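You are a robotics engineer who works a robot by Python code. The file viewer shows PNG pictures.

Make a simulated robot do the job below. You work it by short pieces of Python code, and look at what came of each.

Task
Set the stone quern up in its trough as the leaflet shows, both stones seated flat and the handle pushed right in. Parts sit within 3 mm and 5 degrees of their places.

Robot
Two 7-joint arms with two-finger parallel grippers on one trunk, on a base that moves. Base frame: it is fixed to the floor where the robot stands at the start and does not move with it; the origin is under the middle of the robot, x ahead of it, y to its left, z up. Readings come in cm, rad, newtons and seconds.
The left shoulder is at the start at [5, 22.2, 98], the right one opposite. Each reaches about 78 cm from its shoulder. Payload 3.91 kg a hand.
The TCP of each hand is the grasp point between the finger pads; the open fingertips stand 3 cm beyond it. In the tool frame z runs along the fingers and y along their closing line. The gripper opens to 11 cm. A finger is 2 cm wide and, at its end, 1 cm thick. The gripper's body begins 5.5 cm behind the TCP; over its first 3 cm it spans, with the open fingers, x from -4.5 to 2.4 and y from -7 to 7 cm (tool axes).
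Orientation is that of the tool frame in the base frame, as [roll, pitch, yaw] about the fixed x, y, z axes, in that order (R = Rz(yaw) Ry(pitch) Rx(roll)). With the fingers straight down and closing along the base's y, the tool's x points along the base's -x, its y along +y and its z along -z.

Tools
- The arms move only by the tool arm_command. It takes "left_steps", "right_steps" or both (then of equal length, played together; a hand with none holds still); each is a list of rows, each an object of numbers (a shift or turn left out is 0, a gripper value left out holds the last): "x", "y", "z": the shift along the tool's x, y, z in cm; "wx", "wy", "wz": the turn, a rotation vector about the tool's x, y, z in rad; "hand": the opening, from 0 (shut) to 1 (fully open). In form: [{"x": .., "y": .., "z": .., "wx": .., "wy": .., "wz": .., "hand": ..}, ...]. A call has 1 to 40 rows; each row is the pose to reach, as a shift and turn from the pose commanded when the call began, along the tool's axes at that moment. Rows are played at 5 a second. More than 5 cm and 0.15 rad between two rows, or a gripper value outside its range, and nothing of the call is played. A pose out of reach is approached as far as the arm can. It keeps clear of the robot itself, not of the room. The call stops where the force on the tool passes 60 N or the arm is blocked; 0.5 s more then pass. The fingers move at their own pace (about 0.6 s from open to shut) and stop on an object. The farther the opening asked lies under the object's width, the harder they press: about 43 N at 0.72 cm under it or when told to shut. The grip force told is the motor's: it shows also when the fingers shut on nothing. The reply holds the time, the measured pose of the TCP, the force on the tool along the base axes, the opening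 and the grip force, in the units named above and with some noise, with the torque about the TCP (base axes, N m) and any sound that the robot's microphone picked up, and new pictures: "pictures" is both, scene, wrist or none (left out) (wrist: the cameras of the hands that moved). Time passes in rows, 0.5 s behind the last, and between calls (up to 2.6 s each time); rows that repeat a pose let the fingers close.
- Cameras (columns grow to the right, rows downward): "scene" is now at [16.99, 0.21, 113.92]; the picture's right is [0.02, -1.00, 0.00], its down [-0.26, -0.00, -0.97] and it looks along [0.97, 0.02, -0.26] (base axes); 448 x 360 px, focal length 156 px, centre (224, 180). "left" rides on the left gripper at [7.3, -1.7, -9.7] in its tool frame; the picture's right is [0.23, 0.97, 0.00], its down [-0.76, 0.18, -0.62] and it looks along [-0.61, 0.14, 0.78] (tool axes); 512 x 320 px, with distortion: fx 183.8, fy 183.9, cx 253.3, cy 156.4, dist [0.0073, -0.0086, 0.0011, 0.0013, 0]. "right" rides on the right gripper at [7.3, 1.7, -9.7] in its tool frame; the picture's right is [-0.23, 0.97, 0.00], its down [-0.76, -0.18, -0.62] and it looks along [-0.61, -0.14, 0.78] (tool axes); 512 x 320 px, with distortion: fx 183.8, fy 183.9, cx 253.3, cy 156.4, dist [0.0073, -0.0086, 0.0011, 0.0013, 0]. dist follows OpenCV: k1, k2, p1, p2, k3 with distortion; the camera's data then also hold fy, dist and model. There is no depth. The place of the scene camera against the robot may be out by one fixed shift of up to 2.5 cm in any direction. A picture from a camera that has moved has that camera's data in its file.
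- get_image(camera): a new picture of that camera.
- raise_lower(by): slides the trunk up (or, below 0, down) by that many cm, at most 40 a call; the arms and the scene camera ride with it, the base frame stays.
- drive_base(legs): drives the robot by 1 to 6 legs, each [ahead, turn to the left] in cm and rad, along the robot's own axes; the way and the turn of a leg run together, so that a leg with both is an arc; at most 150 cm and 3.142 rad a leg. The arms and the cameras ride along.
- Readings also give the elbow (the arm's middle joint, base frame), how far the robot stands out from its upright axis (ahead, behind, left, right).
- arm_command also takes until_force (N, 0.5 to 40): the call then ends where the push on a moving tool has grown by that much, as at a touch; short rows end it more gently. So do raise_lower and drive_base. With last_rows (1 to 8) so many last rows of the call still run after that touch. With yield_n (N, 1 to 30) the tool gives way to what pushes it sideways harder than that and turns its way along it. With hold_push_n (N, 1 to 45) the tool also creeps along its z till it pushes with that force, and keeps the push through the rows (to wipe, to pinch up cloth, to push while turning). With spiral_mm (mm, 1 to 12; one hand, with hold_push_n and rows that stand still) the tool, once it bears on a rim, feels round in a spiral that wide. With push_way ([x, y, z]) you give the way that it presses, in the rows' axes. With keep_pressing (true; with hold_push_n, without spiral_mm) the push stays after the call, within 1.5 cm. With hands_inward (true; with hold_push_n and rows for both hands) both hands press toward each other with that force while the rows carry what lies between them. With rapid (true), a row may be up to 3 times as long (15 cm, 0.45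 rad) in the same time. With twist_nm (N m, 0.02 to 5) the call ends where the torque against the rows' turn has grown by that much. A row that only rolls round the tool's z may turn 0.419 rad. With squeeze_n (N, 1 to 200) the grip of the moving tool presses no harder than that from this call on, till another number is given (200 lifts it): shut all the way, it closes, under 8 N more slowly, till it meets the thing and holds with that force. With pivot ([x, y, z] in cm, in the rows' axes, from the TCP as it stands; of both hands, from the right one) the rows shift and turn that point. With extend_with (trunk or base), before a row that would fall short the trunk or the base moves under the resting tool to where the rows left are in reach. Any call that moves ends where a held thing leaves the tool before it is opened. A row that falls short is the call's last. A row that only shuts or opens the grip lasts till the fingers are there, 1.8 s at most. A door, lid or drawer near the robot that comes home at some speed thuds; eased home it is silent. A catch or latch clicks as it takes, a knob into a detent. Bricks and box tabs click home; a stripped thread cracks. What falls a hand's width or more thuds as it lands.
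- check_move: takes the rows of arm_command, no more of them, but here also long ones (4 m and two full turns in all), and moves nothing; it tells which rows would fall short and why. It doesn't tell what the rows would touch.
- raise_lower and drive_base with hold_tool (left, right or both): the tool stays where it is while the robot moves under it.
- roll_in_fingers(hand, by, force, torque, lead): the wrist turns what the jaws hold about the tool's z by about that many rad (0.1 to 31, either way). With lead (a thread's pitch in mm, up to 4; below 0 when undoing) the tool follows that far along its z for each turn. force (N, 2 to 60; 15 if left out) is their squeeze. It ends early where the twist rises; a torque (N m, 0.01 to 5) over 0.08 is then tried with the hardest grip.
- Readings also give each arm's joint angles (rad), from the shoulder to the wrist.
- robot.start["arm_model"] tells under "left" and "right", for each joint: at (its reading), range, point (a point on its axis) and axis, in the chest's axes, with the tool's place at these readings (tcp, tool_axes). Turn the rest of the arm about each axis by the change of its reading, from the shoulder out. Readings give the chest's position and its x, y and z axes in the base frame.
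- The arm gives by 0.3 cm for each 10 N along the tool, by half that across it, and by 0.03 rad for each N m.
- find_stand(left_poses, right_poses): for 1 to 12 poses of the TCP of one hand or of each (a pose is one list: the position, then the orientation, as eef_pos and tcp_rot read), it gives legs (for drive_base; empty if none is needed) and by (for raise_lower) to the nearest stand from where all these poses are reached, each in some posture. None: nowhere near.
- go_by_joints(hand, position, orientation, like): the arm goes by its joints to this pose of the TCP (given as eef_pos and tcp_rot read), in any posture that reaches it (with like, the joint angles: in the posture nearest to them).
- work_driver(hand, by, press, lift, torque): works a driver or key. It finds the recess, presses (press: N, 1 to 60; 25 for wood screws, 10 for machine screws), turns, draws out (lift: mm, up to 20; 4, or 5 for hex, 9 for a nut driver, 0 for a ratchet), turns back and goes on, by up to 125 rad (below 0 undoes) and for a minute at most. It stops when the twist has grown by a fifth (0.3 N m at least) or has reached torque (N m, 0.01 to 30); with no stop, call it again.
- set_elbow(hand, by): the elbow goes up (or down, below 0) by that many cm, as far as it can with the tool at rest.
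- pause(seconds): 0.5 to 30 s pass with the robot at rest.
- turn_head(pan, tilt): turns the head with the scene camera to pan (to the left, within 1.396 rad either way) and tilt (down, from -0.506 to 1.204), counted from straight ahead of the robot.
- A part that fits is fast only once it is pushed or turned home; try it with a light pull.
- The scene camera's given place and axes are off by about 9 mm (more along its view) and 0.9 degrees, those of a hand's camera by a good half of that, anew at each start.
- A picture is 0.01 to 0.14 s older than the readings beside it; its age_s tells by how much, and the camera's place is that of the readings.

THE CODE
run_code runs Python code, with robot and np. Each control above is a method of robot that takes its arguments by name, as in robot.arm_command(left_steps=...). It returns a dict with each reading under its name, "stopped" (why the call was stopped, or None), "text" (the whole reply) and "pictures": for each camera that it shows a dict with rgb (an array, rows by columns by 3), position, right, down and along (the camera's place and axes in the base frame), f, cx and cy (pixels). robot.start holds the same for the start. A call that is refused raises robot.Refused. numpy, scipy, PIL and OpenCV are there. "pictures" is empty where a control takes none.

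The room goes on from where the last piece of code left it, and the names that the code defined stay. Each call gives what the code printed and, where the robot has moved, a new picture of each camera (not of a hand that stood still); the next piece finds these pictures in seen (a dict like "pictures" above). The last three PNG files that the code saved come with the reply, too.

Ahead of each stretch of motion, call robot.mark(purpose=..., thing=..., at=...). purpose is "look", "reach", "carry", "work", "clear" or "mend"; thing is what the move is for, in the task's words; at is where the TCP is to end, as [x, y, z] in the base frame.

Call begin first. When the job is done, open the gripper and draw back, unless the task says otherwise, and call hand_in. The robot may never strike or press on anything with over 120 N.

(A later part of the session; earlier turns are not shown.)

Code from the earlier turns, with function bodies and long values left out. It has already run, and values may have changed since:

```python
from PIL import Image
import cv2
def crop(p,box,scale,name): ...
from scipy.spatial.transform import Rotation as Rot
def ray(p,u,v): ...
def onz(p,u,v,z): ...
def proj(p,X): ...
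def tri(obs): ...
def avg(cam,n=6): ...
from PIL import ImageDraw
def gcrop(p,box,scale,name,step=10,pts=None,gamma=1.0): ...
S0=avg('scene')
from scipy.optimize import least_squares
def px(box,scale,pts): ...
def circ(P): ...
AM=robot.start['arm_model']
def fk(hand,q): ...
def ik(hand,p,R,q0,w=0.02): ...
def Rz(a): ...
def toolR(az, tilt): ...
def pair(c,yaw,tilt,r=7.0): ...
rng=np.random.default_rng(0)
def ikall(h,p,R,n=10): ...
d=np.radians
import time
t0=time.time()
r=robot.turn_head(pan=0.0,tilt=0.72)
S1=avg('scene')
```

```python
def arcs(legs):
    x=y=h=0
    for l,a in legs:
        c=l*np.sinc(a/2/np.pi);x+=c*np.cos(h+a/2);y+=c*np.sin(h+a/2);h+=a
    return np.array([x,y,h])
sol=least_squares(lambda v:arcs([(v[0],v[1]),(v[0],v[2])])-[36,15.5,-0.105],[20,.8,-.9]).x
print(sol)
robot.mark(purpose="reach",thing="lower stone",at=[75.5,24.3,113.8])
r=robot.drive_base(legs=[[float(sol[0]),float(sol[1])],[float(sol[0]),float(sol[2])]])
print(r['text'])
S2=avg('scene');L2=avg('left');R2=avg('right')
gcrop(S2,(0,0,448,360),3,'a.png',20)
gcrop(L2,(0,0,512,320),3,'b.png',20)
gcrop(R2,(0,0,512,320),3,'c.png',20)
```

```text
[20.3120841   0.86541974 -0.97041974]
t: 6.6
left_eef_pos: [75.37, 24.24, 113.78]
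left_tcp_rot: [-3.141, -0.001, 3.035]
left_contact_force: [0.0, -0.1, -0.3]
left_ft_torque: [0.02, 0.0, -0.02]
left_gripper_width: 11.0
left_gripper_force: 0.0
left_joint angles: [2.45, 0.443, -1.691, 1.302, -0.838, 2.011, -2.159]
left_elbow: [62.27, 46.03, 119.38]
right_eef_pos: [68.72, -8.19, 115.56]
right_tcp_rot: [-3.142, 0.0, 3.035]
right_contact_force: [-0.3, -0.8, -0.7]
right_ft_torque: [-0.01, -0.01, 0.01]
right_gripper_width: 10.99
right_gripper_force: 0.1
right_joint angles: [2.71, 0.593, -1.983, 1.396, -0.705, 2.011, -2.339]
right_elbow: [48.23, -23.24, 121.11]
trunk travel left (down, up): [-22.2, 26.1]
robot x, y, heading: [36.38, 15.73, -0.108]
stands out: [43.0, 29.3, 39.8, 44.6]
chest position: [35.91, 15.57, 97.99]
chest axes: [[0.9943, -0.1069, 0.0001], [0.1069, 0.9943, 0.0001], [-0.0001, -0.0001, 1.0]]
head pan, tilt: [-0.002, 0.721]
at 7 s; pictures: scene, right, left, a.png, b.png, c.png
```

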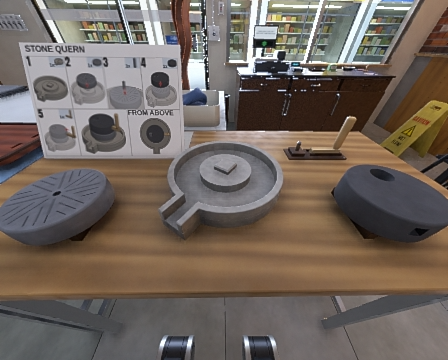

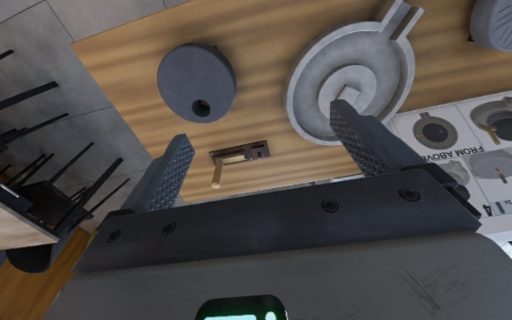

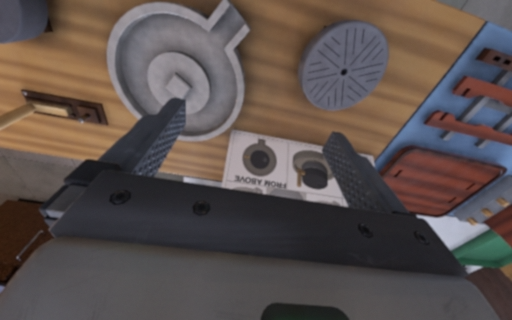

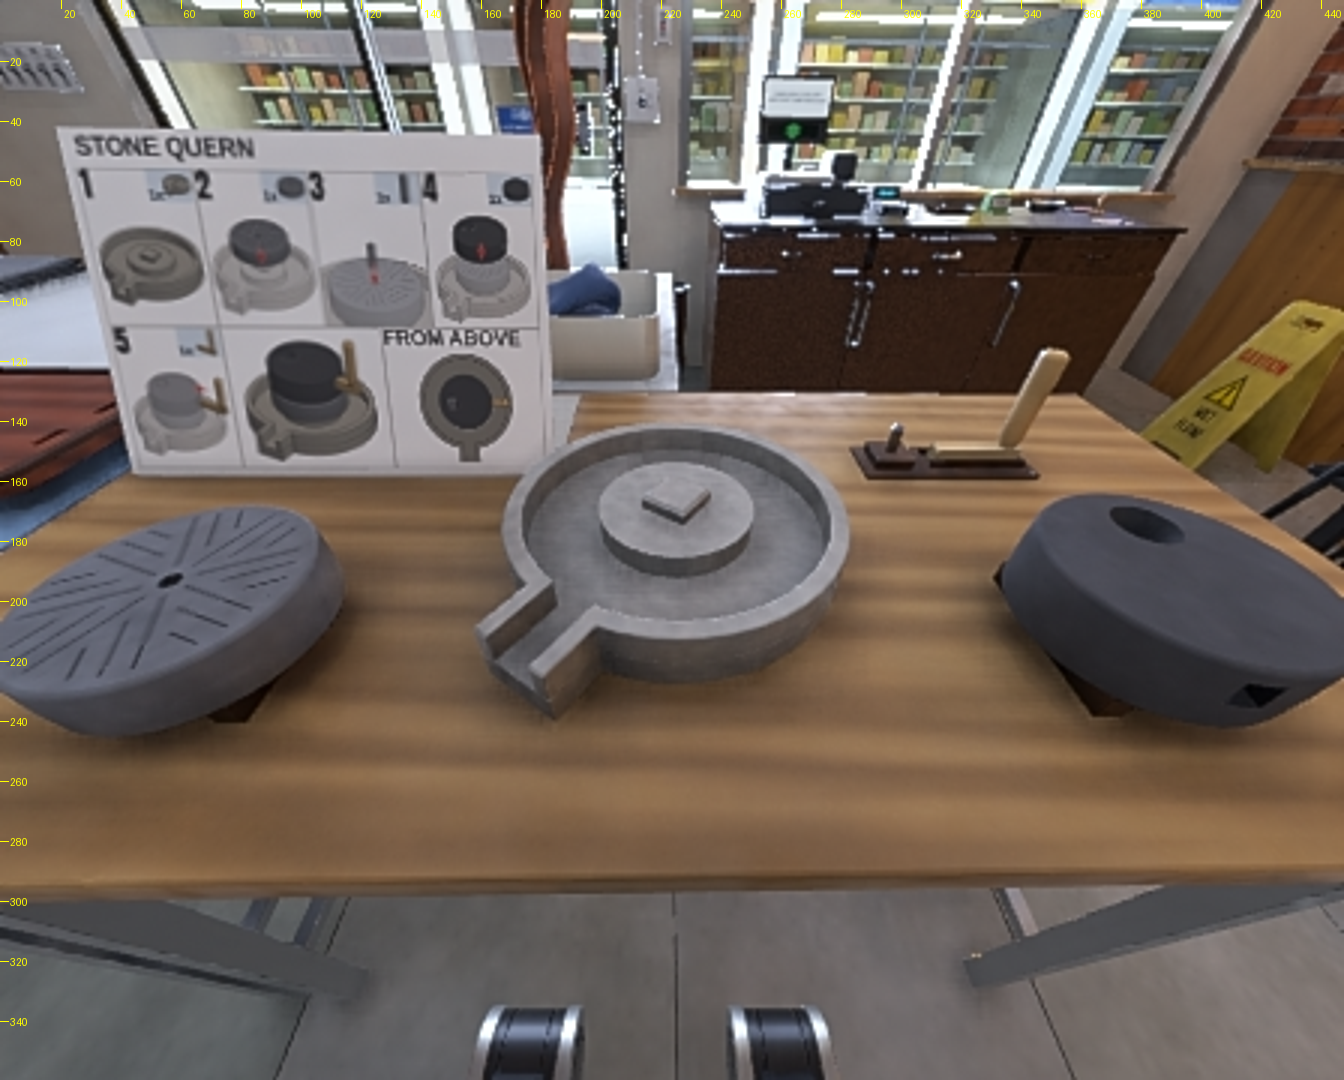

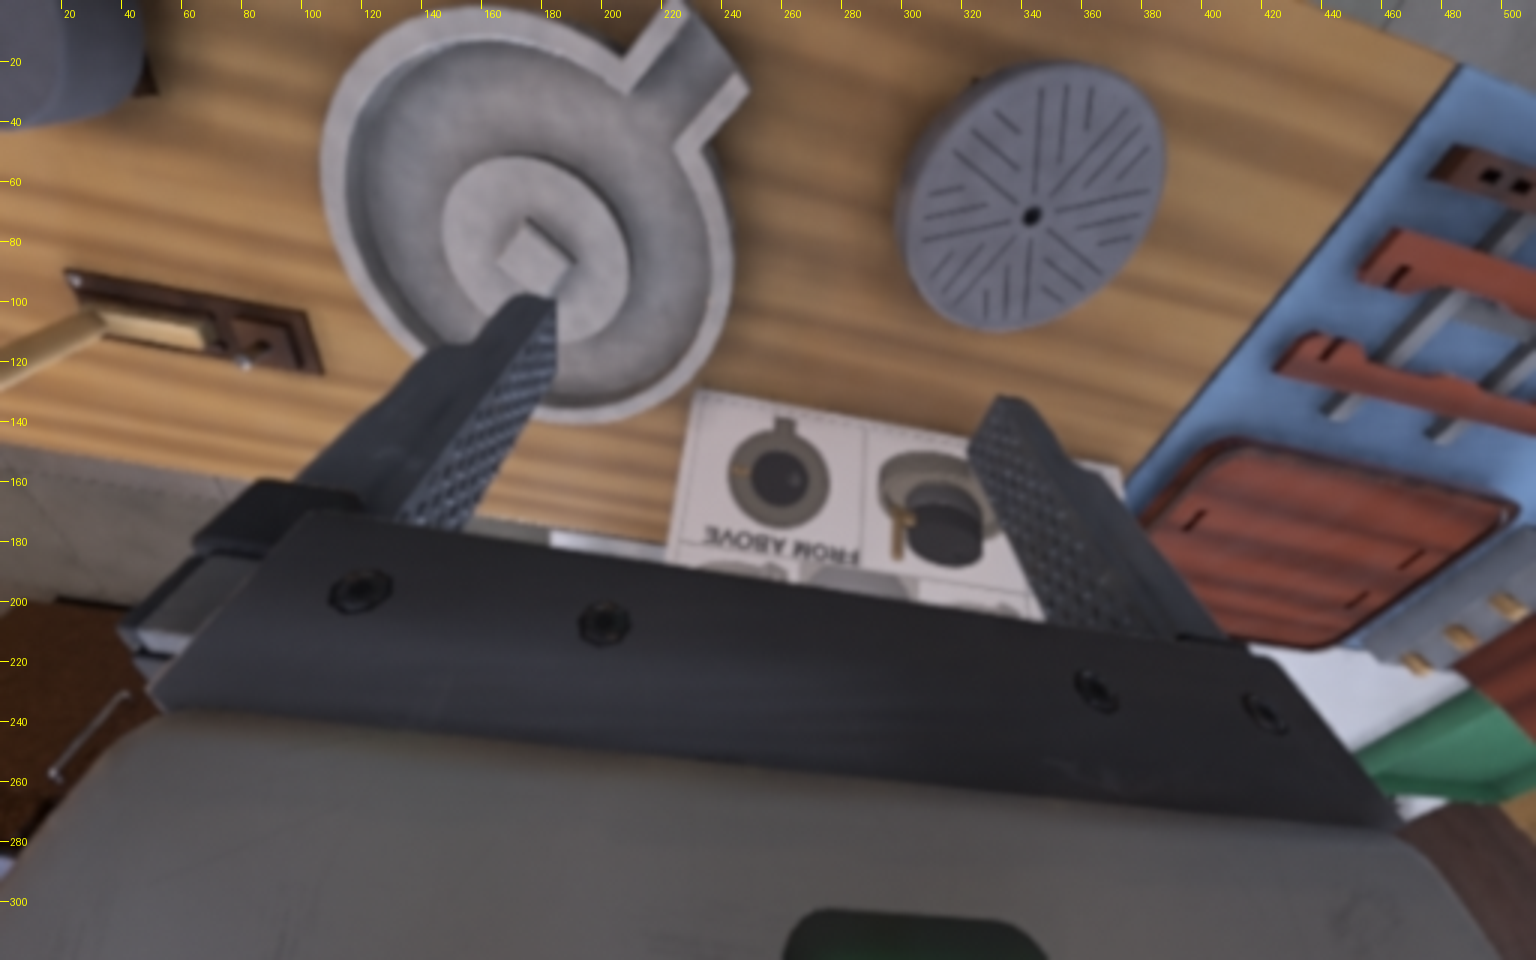

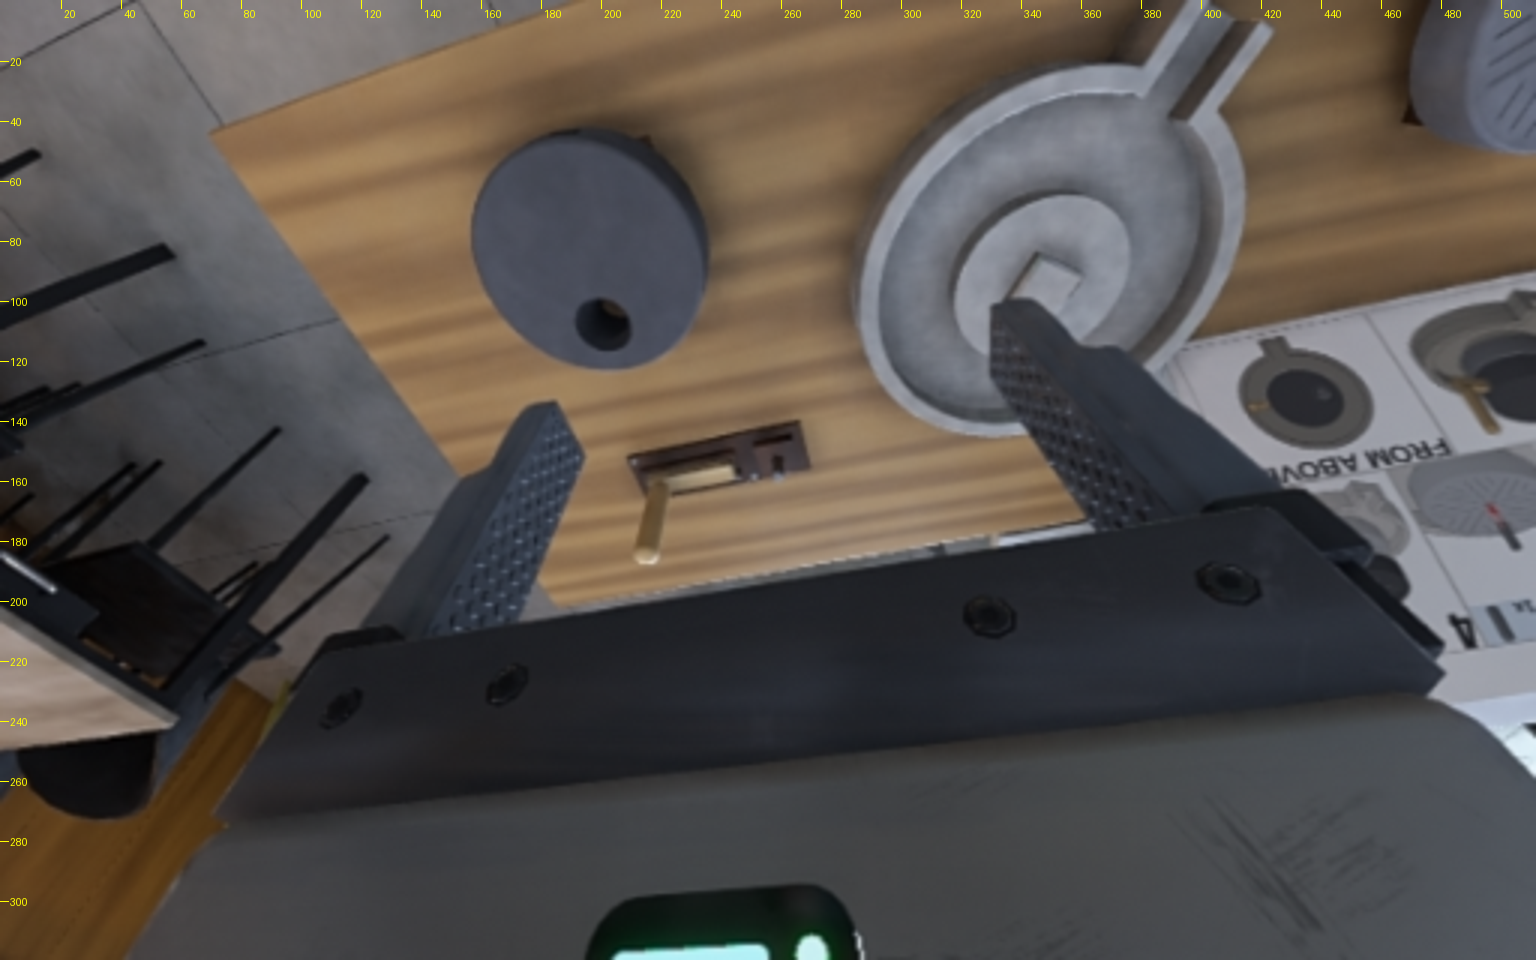

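```python
ST2=r
gcrop(S2,(15,38,190,162),8,'a.png',10)
gcrop(S2,(152,135,290,245),10,'b.png',10)
gcrop(L2,(100,0,256,145),8,'c.png',10)
```

```text
at 7 s; pictures: a.png, b.png, c.png
```

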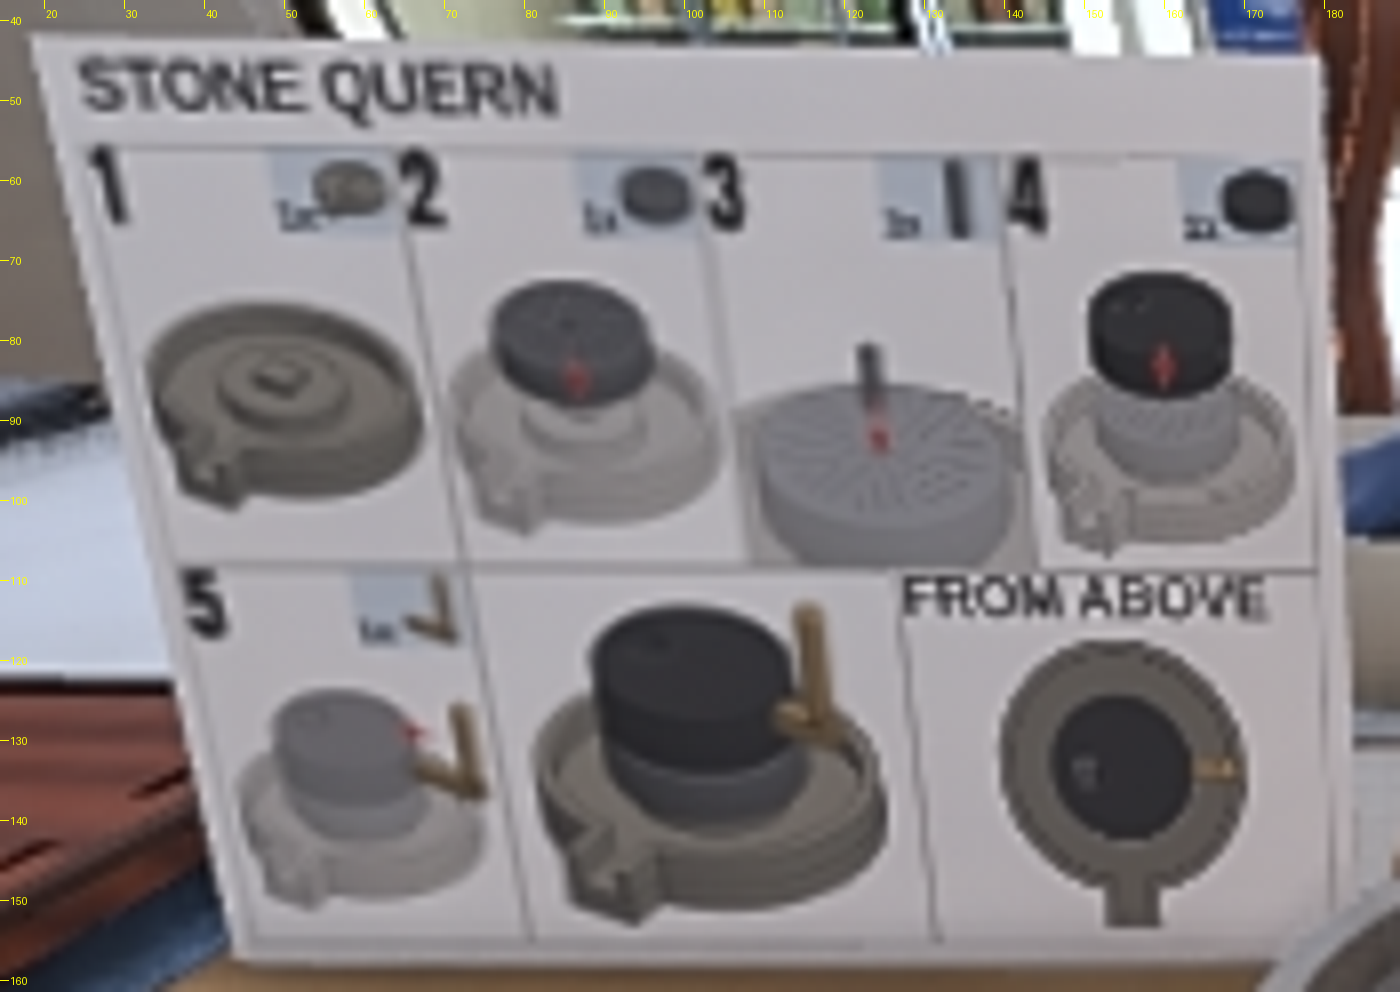

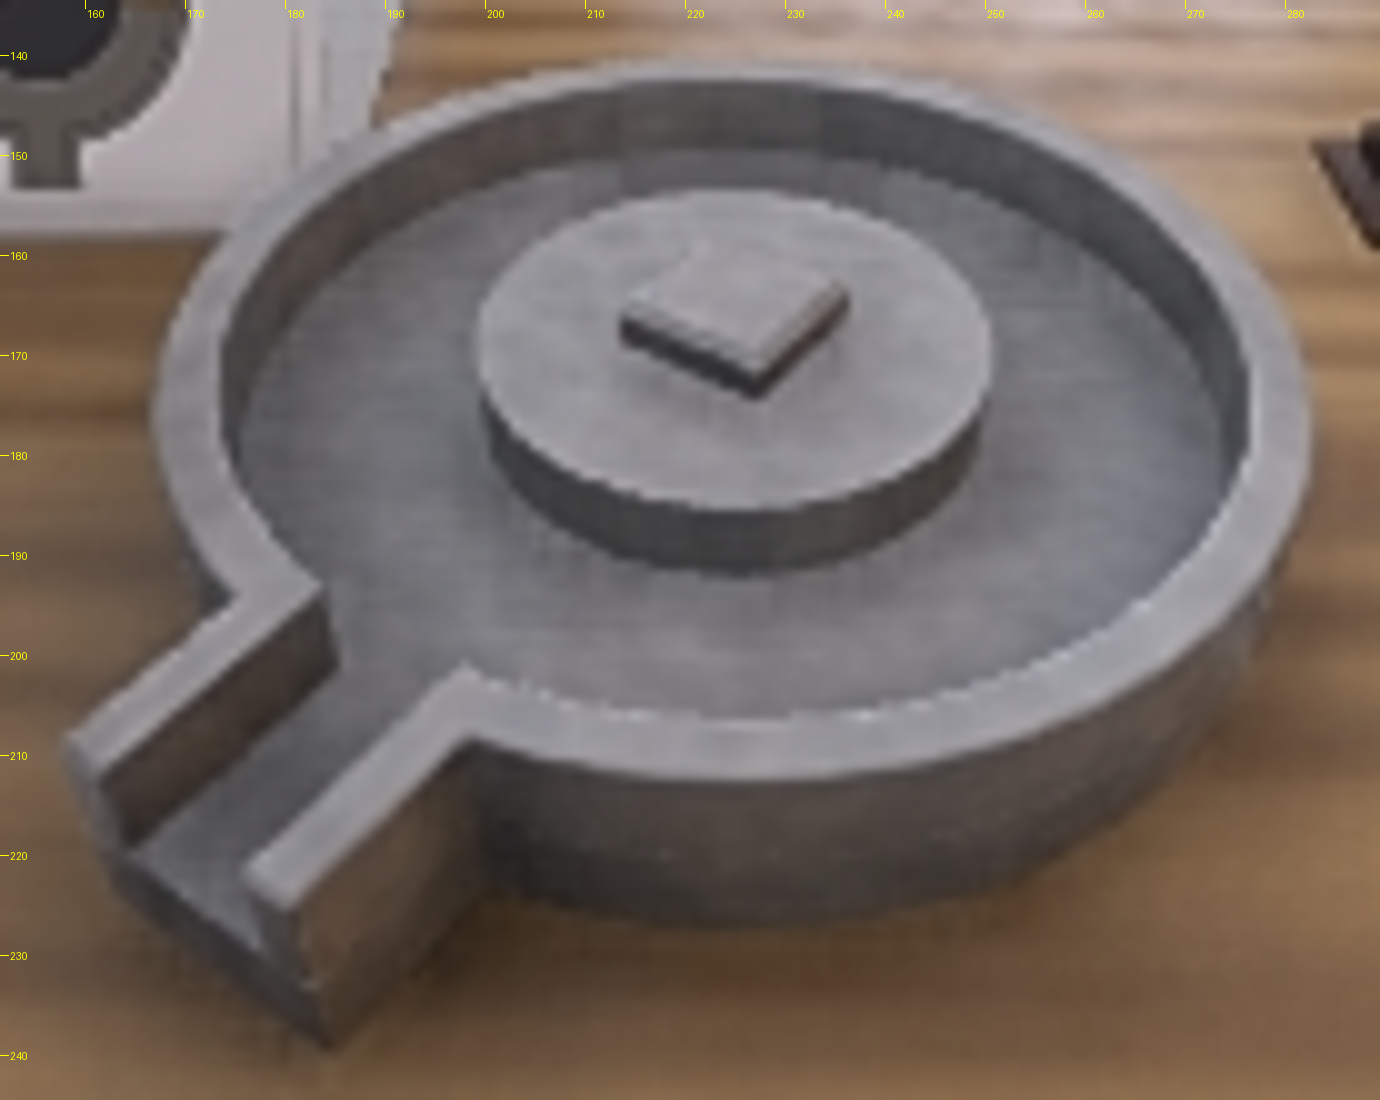

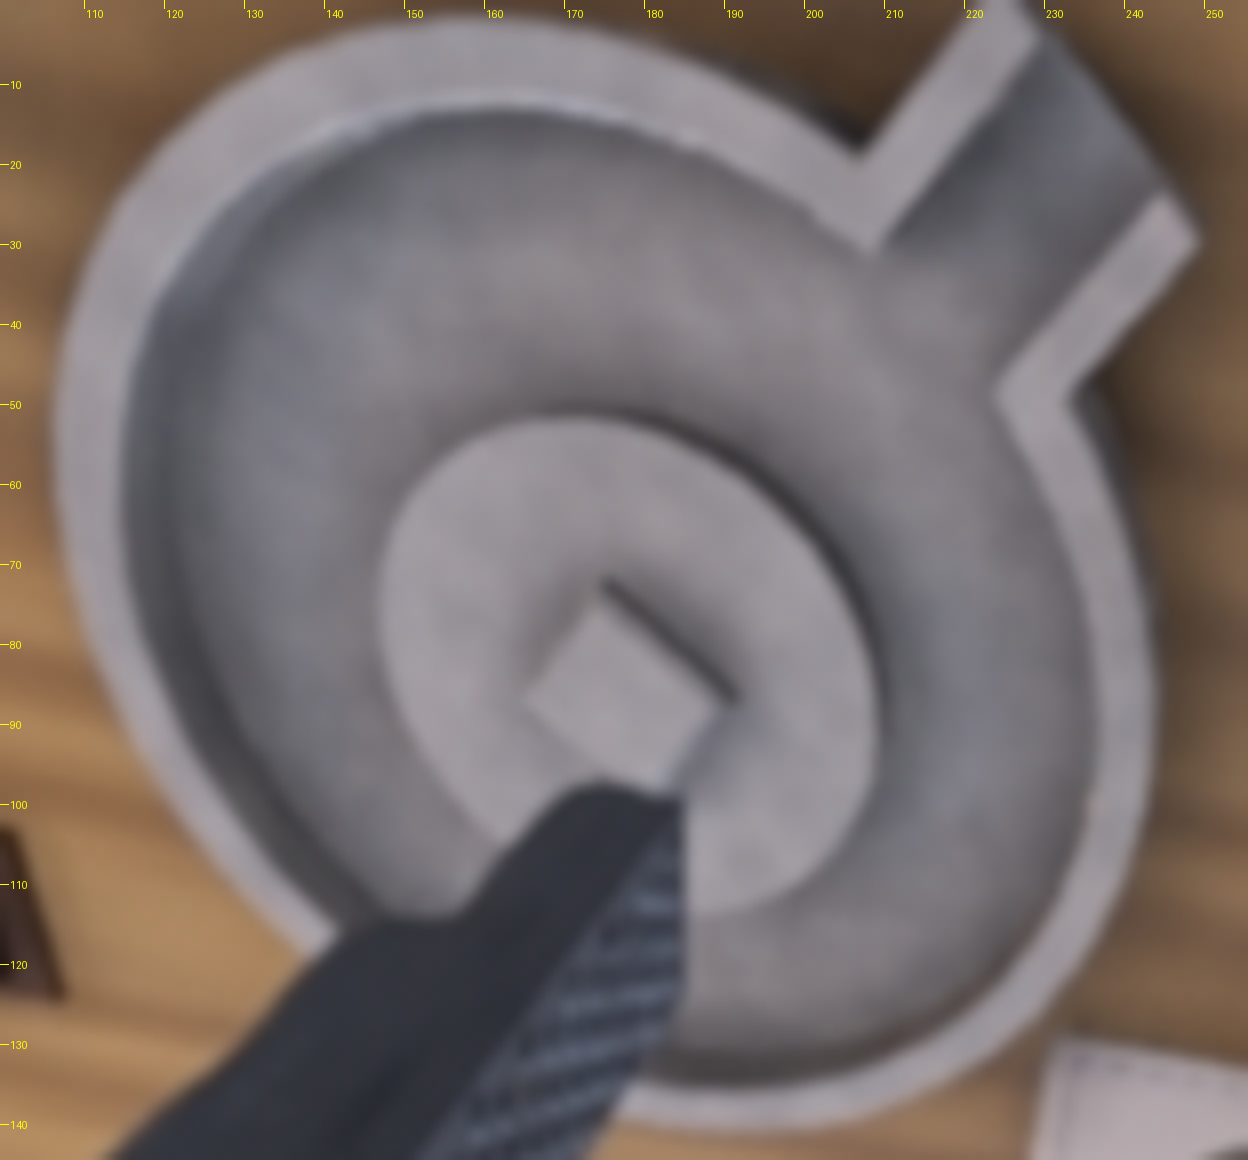

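```python
gcrop(R2,(278,0,430,150),8,'a.png',10)
gcrop(R2,(200,132,280,195),14,'b.png',10,gamma=.8)
gcrop(S2,(278,110,362,165),14,'c.png',10,gamma=.8)
```

```text
at 7 s; pictures: a.png, b.png, c.png
```

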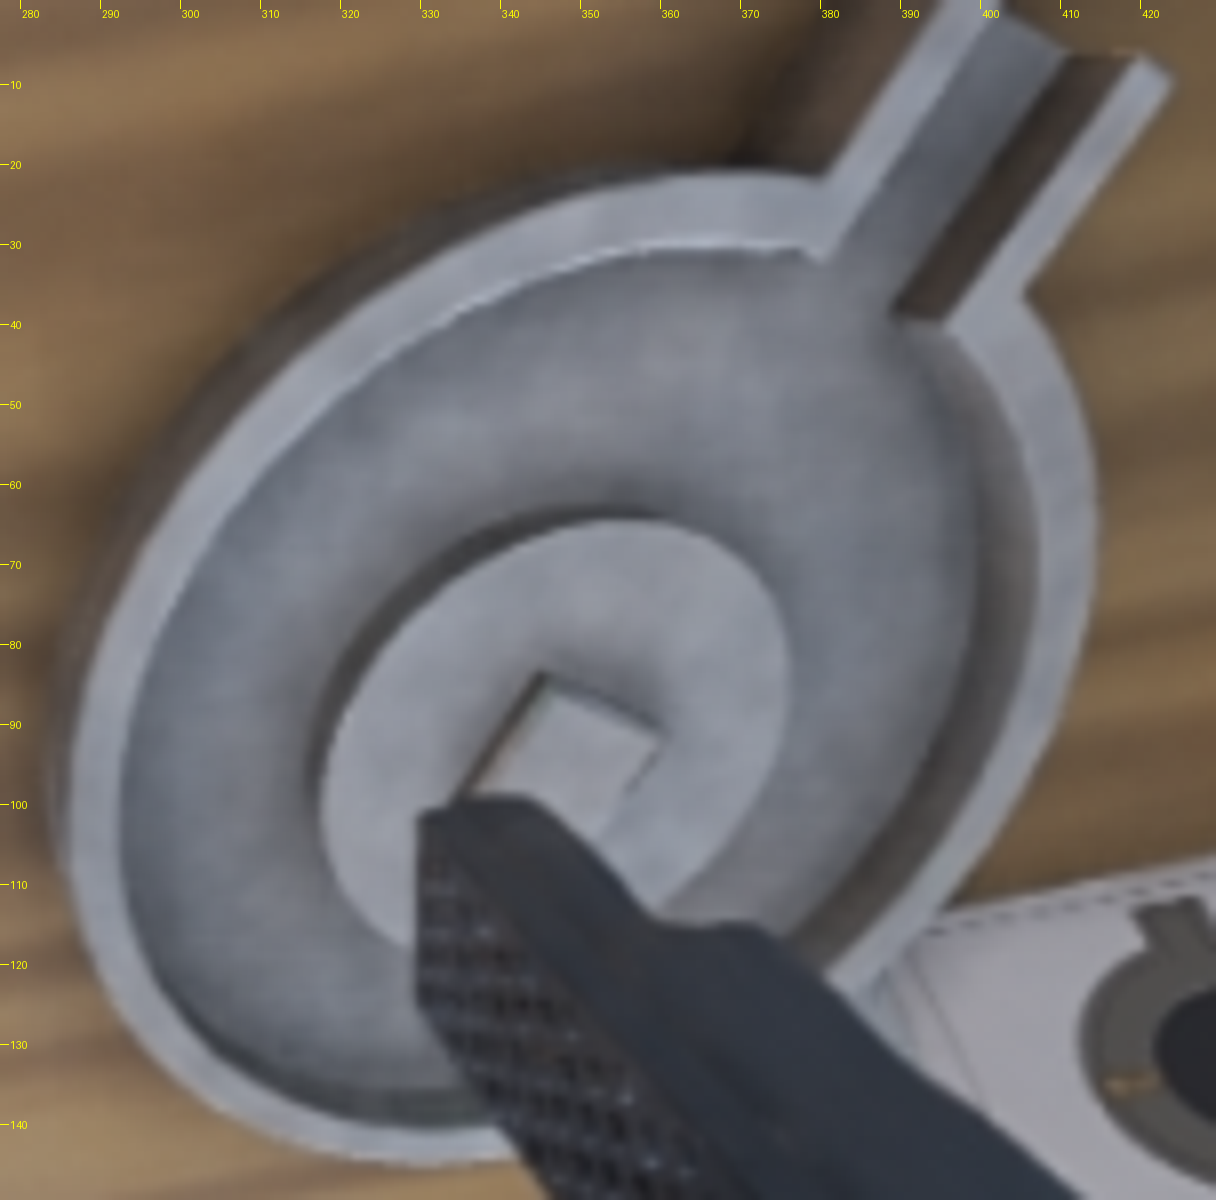

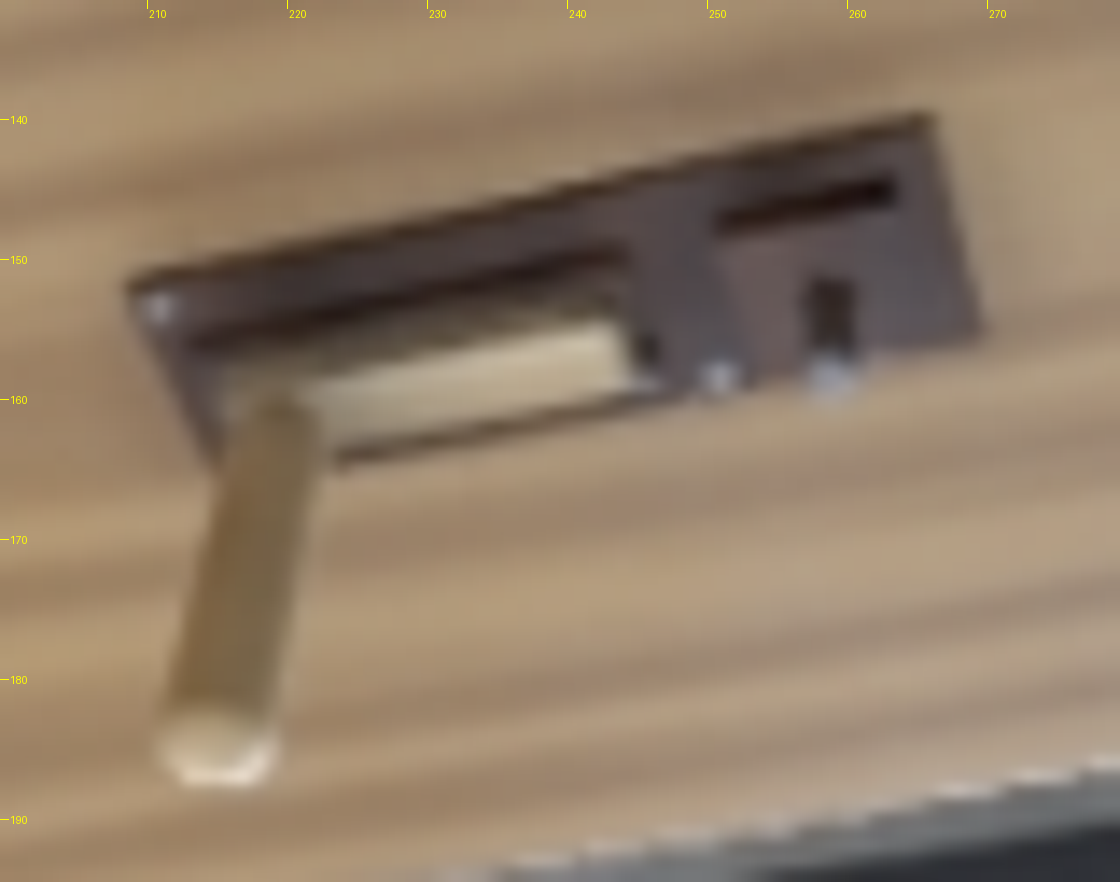

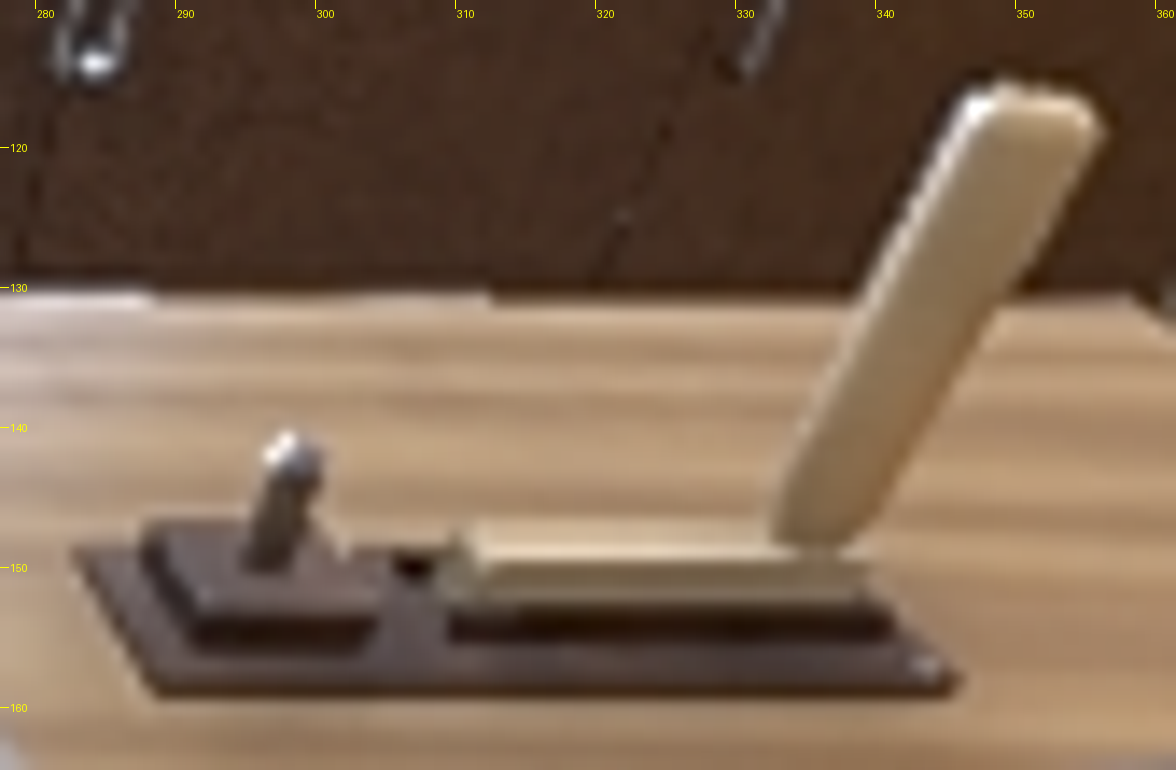

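```python
from scipy.ndimage import map_coordinates,gaussian_filter
# work frame W: robot's stand
WO=np.array([35.91,15.57,0.]);WR=Rz(-0.107)
def toW(p): return WR.T@(np.array(p)-WO)
def toB(p): return WR@np.array(p)+WO
OFF={'scene':np.zeros(6),'left':np.zeros(6),'right':np.zeros(6)}
def camW(p,name,off=None):
    off=OFF[name] if off is None else off
    C=WR.T@np.stack([p['right'],p['down'],p['along']],1)
    U,_,Vt=np.linalg.svd(C);C=U@Vt
    q=dict(p);q['position']=toW(p['position'])+C@off[:3]
    C=C@Rot.from_rotvec(off[3:]).as_matrix()
    q['right'],q['down'],q['along']=C.T
    return q
V={'S2':(S2,'scene'),'L2':(L2,'left'),'R2':(R2,'right')}
def cw(k): return camW(*V[k])
PT={}
def addpt(n,k,box,sc,xy): PT.setdefault(n,{})[k]=px(box,sc,[xy])[0]
for n,a,b,c in [('sp_lo',(62,742),(1202,242),(1175,84)),('sp_li',(98,783),(1162,192),(1138,54)),('sp_lroot',(238,597),(1068,400),(1024,294)),('sp_liroot',(322,583),(993,392),(942,323)),('sp_rroot',(470,738),(860,160),(824,180)),('sp_riroot',(465,662),(870,258),(822,265)),('sp_ri',(243,873),(1043,35),None)]:
    addpt(n,'S2',(152,132),10,a);addpt(n,'L2',(100,0),8,b)
    if c: addpt(n,'R2',(278,0),8,c)
addpt('rack_l','S2',(278,110),14,(155,700));addpt('rack_l','R2',(200,132),14,(935,110));addpt('rack_l','L2',(0,0),3,(305,311))
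addpt('rack_r','S2',(278,110),14,(958,698));addpt('rack_r','R2',(200,132),14,(122,280));addpt('rack_r','L2',(0,0),3,(65,267))
addpt('lowhole','S2',(0,0),3,(170,580));addpt('lowhole','L2',(0,0),3,(1032,216))
addpt('leaf_r','S2',(0,0),3,(553,476));PT.pop('leaf_r')
addpt('pintop','S2',(278,110),14,(295,450));addpt('pintop','R2',(200,132),14,(832,378));addpt('pintop','L2',(0,0),3,(245,362))
addpt('feed','S2',(0,0),3,(1147,524));addpt('feed','R2',(0,0),3,(603,324))
for n,o in PT.items():
    X,e=tri([(cw(k),*uv) for k,uv in o.items()]);print(n,X.round(2),np.round(e,2))
def ortho(p,c,z,half,ppc,name=None,gain=1,rings=()):
    # top view: up = +x, left = +y
    n=int(2*half*ppc);t=(np.arange(n)+.5)/ppc-half
    Y,X=np.meshgrid(c[1]-t,c[0]-t)
    uv=proj(p,np.c_[X.ravel(),Y.ravel(),np.full(X.size,z)]).reshape(n,n,2).astype(np.float32)
    a=cv2.remap(p['rgb'],uv[...,0],uv[...,1],cv2.INTER_CUBIC)
    if name:
        im=Image.fromarray(np.clip(a*float(gain),0,255).astype(np.uint8));dd=ImageDraw.Draw(im)
        for k in range(int(c[1]-half)+1,int(c[1]+half)+1):
            x=(c[1]+half-k)*ppc;dd.line([(x,0),(x,6)],fill='yellow');dd.text((x-6,7),str(k),fill='yellow')
        for k in range(int(c[0]-half)+1,int(c[0]+half)+1):
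            y=(c[0]+half-k)*ppc;dd.line([(0,y),(6,y)],fill='yellow');dd.text((8,y-5),str(k),fill='yellow')
        for rr in rings: dd.ellipse([n/2-rr*ppc,n/2-rr*ppc,n/2+rr*ppc,n/2+rr*ppc],outline='red')
        im.save(name)
    return a
X,_=tri([(cw(k),*uv) for k,uv in PT['lowhole'].items()])
ortho(cw('L2'),X,X[2],11,40,'a.png',1.4);ortho(cw('S2'),X,X[2],11,40,'b.png',1.4)
```

```text
sp_lo [34.01 11.25 85.06] [1.09 0.34 0.92]
sp_li [33.29 10.33 84.91] [1.13 0.39 0.87]
sp_lroot [37.61  8.88 85.17] [1.03 0.31 0.86]
sp_liroot [37.85  7.17 85.24] [1.09 0.31 0.92]
sp_rroot [34.3   3.9  84.86] [0.9  0.38 0.69]
sp_riroot [36.02  4.19 84.96] [0.93 0.36 0.77]
sp_ri [30.87  7.6  86.26] [0.43 0.43]
rack_l [ 57.27 -21.28  80.09] [0.43 0.25 0.29]
rack_r [ 57.58 -39.66  79.97] [0.16 0.16 0.2 ]
lowhole [35.28 29.36 88.04] [0.7 0.7]
pintop [ 60.38 -24.12  84.51] [0.44 0.36 0.32]
feed [ 41.11 -33.51  87.32] [0.12 0.12]
at 7 s; pictures: a.png, b.png
```

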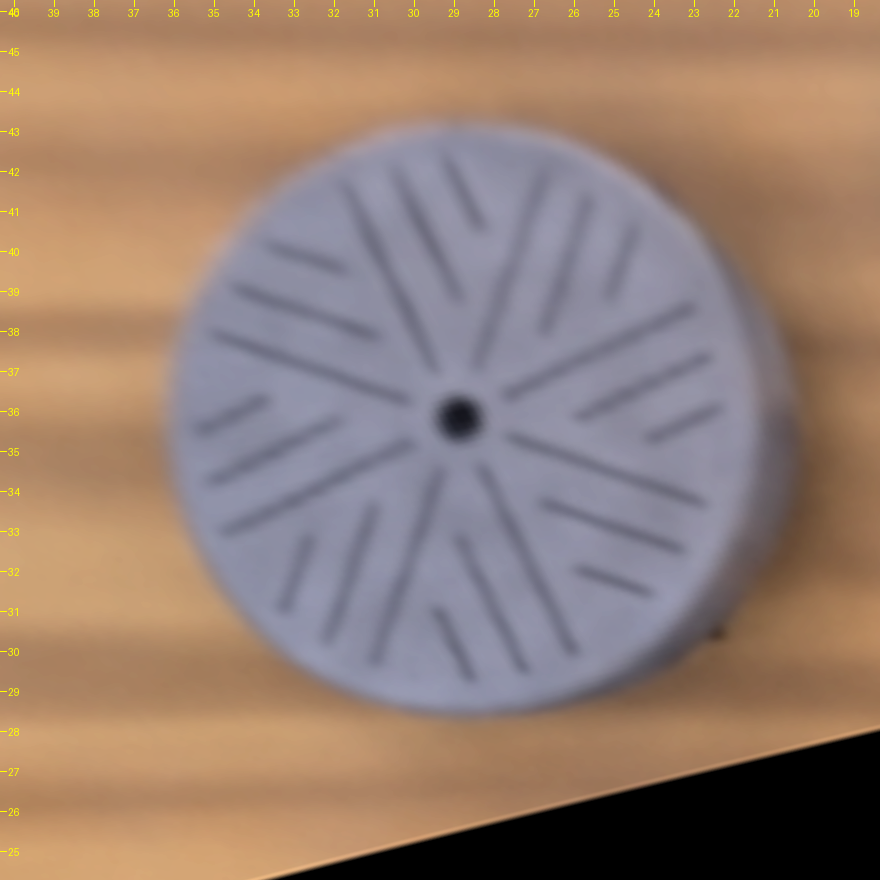

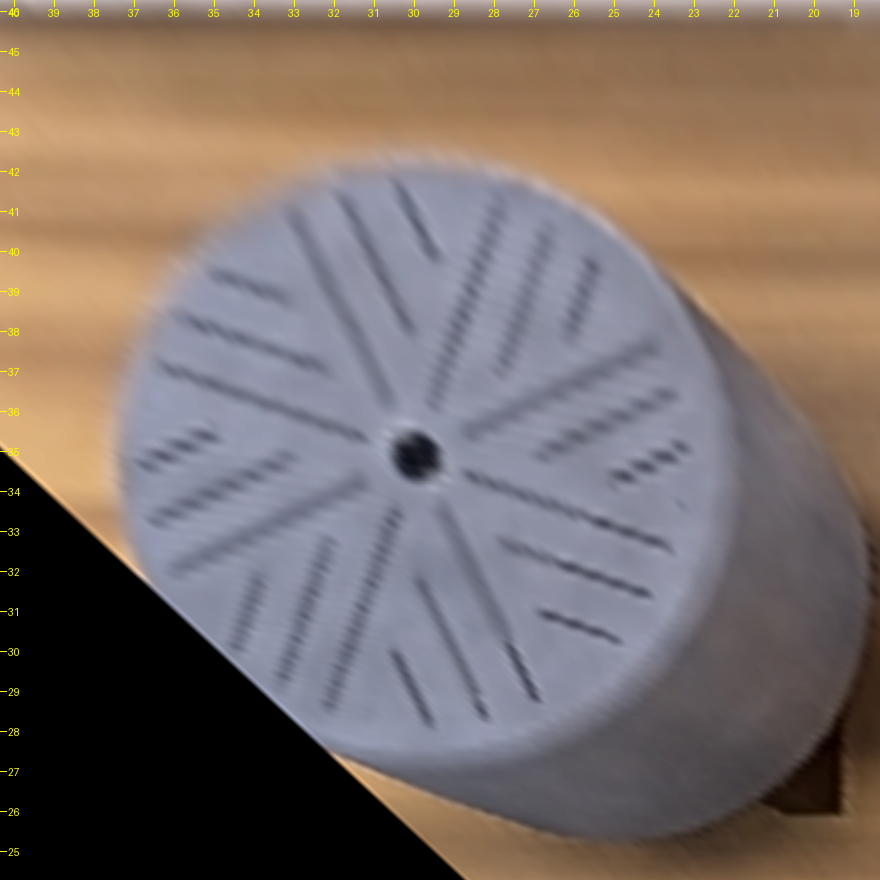

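```python
def edges(p,c,z,R,angs,w=2.0,pol=0,thr=3.0):
    """edge points near a projected circle; pol=+1: brighter outside"""
    img=gaussian_filter(p['rgb'].astype(float),(.5,.5,0));out=[]
    for a in angs:
        e=np.array([np.cos(a),np.sin(a),0]);P=np.array([c[0],c[1],z])+R*e
        if (P-p['position'])@p['along']<1: continue
        u=proj(p,P)[0];t=proj(p,P+.02*np.array([-e[1],e[0],0]))[0]-u;t/=np.linalg.norm(t)
        n=np.array([t[1],-t[0]])
        if n@(proj(p,P+.02*e)[0]-u)<0:n=-n
        H,Wd=img.shape[:2]
        if not(w+1<u[0]<Wd-w-2 and w+1<u[1]<H-w-2):continue
        s=np.arange(-w,w+.01,.1);q=u+s[:,None]*n
        pr=np.stack([map_coordinates(img[int(u[1])-0*0-int(u[1]):,:,k],[q[:,1],q[:,0]],order=3,prefilter=False) for k in range(3)],1)
        g=np.gradient(pr,.1,axis=0)
        m=np.linalg.norm(g,axis=1)/1.73 if pol==0 else pol*g.mean(1)
        i=m.argmax()
        if 1<i<len(s)-2 and m[i]>thr: out.append(q[i])
    return np.array(out)
PAR={};PRI={}
for n,(a,b) in dict(scene=(1.0,.016),left=(.3,.006),right=(.3,.006)).items():
    PAR[n]=np.zeros(6);PRI[n]=(np.zeros(6),np.r_[[a]*3,[b]*3])
CIR=[] # (view, centre name, ring name, uv, sigma)
EXTRA=[]
def cres(p,c,z,R,uv):
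    if 'dist' in p:
        K=np.array([[p['f'],0,p['cx']],[0,p['fy'],p['cy']],[0,0,1]])
        xy=cv2.undistortPoints(uv[:,None].astype(float),K,np.array(p['dist']))[:,0]
    else: xy=(uv-[p['cx'],p['cy']])/p['f']
    D=xy[:,:1]*p['right']+xy[:,1:]*p['down']+p['along'];o=p['position']
    P=o+D*((z-o[2])/D[:,2])[:,None]
    e=P[:,:2]-c[:2];e/=np.linalg.norm(e,axis=1)[:,None]
    Q=np.c_[c[:2]+R*e,np.full(len(e),z)];u=proj(p,Q)
    t=proj(p,Q+.02*np.c_[-e[:,1],e[:,0],0*e[:,0]])-u;t/=np.linalg.norm(t,axis=1)[:,None]
    return (uv-u)[:,0]*t[:,1]-(uv-u)[:,1]*t[:,0]
def BA(show=True):
    for n,o in PT.items():
        if n not in PAR: PAR[n]=tri([(cw(k),*uv) for k,uv in o.items()])[0]
    keys=list(PAR);ix=np.cumsum([0]+[len(PAR[k]) for k in keys])
    def un(x): return {k:x[ix[i]:ix[i+1]] for i,k in enumerate(keys)}
    def f(x,det=False):
        P=un(x);C={k:camW(p,n,P[n]+P.get('v'+k,0)) for k,(p,n) in V.items()};r={}
        for k,(m,s) in PRI.items(): r['pri',k]=(P[k]-m)/s
        for n,o in PT.items():
            for k,uv in o.items(): r[n,k]=(proj(C[k],P[n])[0]-uv)/.5
        for k,cn,rn,uv,s in CIR: r[cn,rn,k]=cres(C[k],P[cn],*P[rn],uv)/s
        for i,g in enumerate(EXTRA): r['x',i]=g(P,C)
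        return r if det else np.concatenate(list(r.values()))
    s=least_squares(f,np.concatenate([PAR[k] for k in keys]),loss='soft_l1',f_scale=1.5,x_scale='jac')
    PAR.update(un(s.x))
    for n in OFF: OFF[n]=PAR[n]
    sd=un(np.sqrt(np.diag(np.linalg.pinv(s.jac.T@s.jac))))
    if show:
        np.set_printoptions(suppress=True,linewidth=160)
        for k in keys: print(k,PAR[k].round(3),'+-',sd[k].round(3))
        print({' '.join(map(str,k)):round(float(np.sqrt(np.mean(v**2))),2) for k,v in f(s.x,True).items()})
def cw(k): return camW(*V[k],OFF[V[k][1]]+PAR.get('v'+k,0))
for p in (S0,S1,S2): p['cx'],p['cy']=223.5,179.5
BA()
pedS=px((152,132),10,[(476,350),(560,470),(740,510),(900,480),(994,350),(900,228),(740,188),(580,222)])
pedL=px((100,0),8,[(378,600),(440,455),(570,416),(740,475),(850,600),(876,740),(810,875),(430,760)])
for z in (84.5,85,85.5): print(z,circ([onz(cw('S2'),*q,z) for q in pedS]),circ([onz(cw('L2'),*q,z) for q in pedL]))
```

```text
scene [ 0.42   0.796  1.564  0.005  0.011 -0.018] +- [0.303 0.55  0.287 0.011 0.007 0.009]
left [-0.09   0.066  0.117 -0.001  0.002 -0.   ] +- [0.293 0.269 0.27  0.005 0.005 0.005]
right [ 0.053 -0.047 -0.287  0.003  0.002  0.001] +- [0.296 0.264 0.296 0.005 0.006 0.005]
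sp_lo [34.025 10.971 84.448] +- [0.311 0.371 0.814]
sp_li [33.287 10.047 84.359] +- [0.306 0.361 0.812]
sp_lroot [37.624  8.639 84.552] +- [0.338 0.346 0.802]
sp_liroot [37.86   6.934 84.631] +- [0.339 0.329 0.797]
sp_rroot [34.213  3.626 84.55 ] +- [0.306 0.303 0.777]
sp_riroot [35.953  3.93  84.55 ] +- [0.319 0.305 0.781]
sp_ri [31.299  7.06  84.466] +- [0.297 0.328 0.799]
rack_l [ 57.299 -21.414  79.787] +- [0.69  0.485 0.991]
rack_r [ 57.674 -39.734  79.721] +- [0.786 0.877 1.115]
lowhole [36.324 30.397 84.967] +- [0.367 0.753 0.92 ]
pintop [ 60.607 -24.312  83.966] +- [0.749 0.524 0.909]
feed [ 41.061 -33.417  87.023] +- [0.417 0.649 0.869]
{'pri scene': 0.91, 'pri left': 0.27, 'pri right': 0.47, 'sp_lo S2': 0.4, 'sp_lo L2': 0.54, 'sp_lo R2': 0.29, 'sp_li S2': 0.59, 'sp_li L2': 0.6, 'sp_li R2': 0.44, 'sp_lroot S2': 0.3, 'sp_lroot L2': 0.22, 'sp_lroot R2': 0.24, 'sp_liroot S2': 0.75, 'sp_liroot L2': 0.17, 'sp_liroot R2': 0.86, 'sp_rroot S2': 0.19, 'sp_rroot L2': 0.18, 'sp_rroot R2': 0.16, 'sp_riroot S2': 0.37, 'sp_riroot L2': 0.32, 'sp_riroot R2': 0.31, 'sp_ri S2': 0.1, 'sp_ri L2': 0.11, 'rack_l S2': 0.99, 'rack_l R2': 0.5, 'rack_l L2': 0.69, 'rack_r S2': 0.18, 'rack_r R2': 0.13, 'rack_r L2': 0.12, 'lowhole S2': 0.1, 'lowhole L2': 0.12, 'pintop S2': 0.31, 'pintop R2': 0.25, 'pintop L2': 0.31, 'feed S2': 0.09, 'feed R2': 0.1}
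84.5 (array([47.03, -1.26]), np.float64(6.46), np.float64(0.15)) (array([46.71, -1.23]), np.float64(6.28), np.float64(0.04))
85 (array([46.33, -1.24]), np.float64(6.31), np.float64(0.15)) (array([46.51, -1.08]), np.float64(6.2), np.float64(0.04))
85.5 (array([45.62, -1.22]), np.float64(6.16), np.float64(0.15)) (array([46.31, -0.92]), np.float64(6.12), np.float64(0.04))
at 7 s; pictures: none, as the robot has not moved
```

```python
PAR['T']=np.array([46.6,-1.15]);PAR['ped']=np.array([84.7,6.3]);PAR['rim_o']=np.array([84.55,13.3]);PAR['rim_i']=np.array([84.55,11.8])
PAR['LO']=PAR['lowhole'][:2].copy();PAR['lo_top']=np.array([85.0,7.9]);PAR['lo_bot']=np.array([81.3,7.9])
PAR['UP']=np.array([36.2,-33.2]);PAR['up_top']=np.array([86.9,7.9]);PAR['up_bot']=np.array([81.3,7.9])
def ring(c,z,R,a0=0,a1=360,st=4):
    a=d(np.arange(a0,a1,st));return np.c_[c[0]+R*np.cos(a),c[1]+R*np.sin(a),np.full(len(a),z)]
def over(k,box,sc,name,items,gamma=.85):
    p=cw(k);pts=np.concatenate([proj(p,ring(PAR[c],*PAR[r])) for c,r in items]);gcrop(p,box,sc,name,20,pts,gamma)
ALL=[('T','ped'),('T','rim_o'),('T','rim_i'),('LO','lo_top'),('LO','lo_bot'),('UP','up_top'),('UP','up_bot')]
over('S2',(0,125,448,260),4,'a.png',ALL);over('L2',(0,0,400,150),4,'b.png',ALL);over('R2',(140,0,512,150),4,'c.png',ALL)
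```

```text
at 7 s; pictures: a.png, b.png, c.png
```

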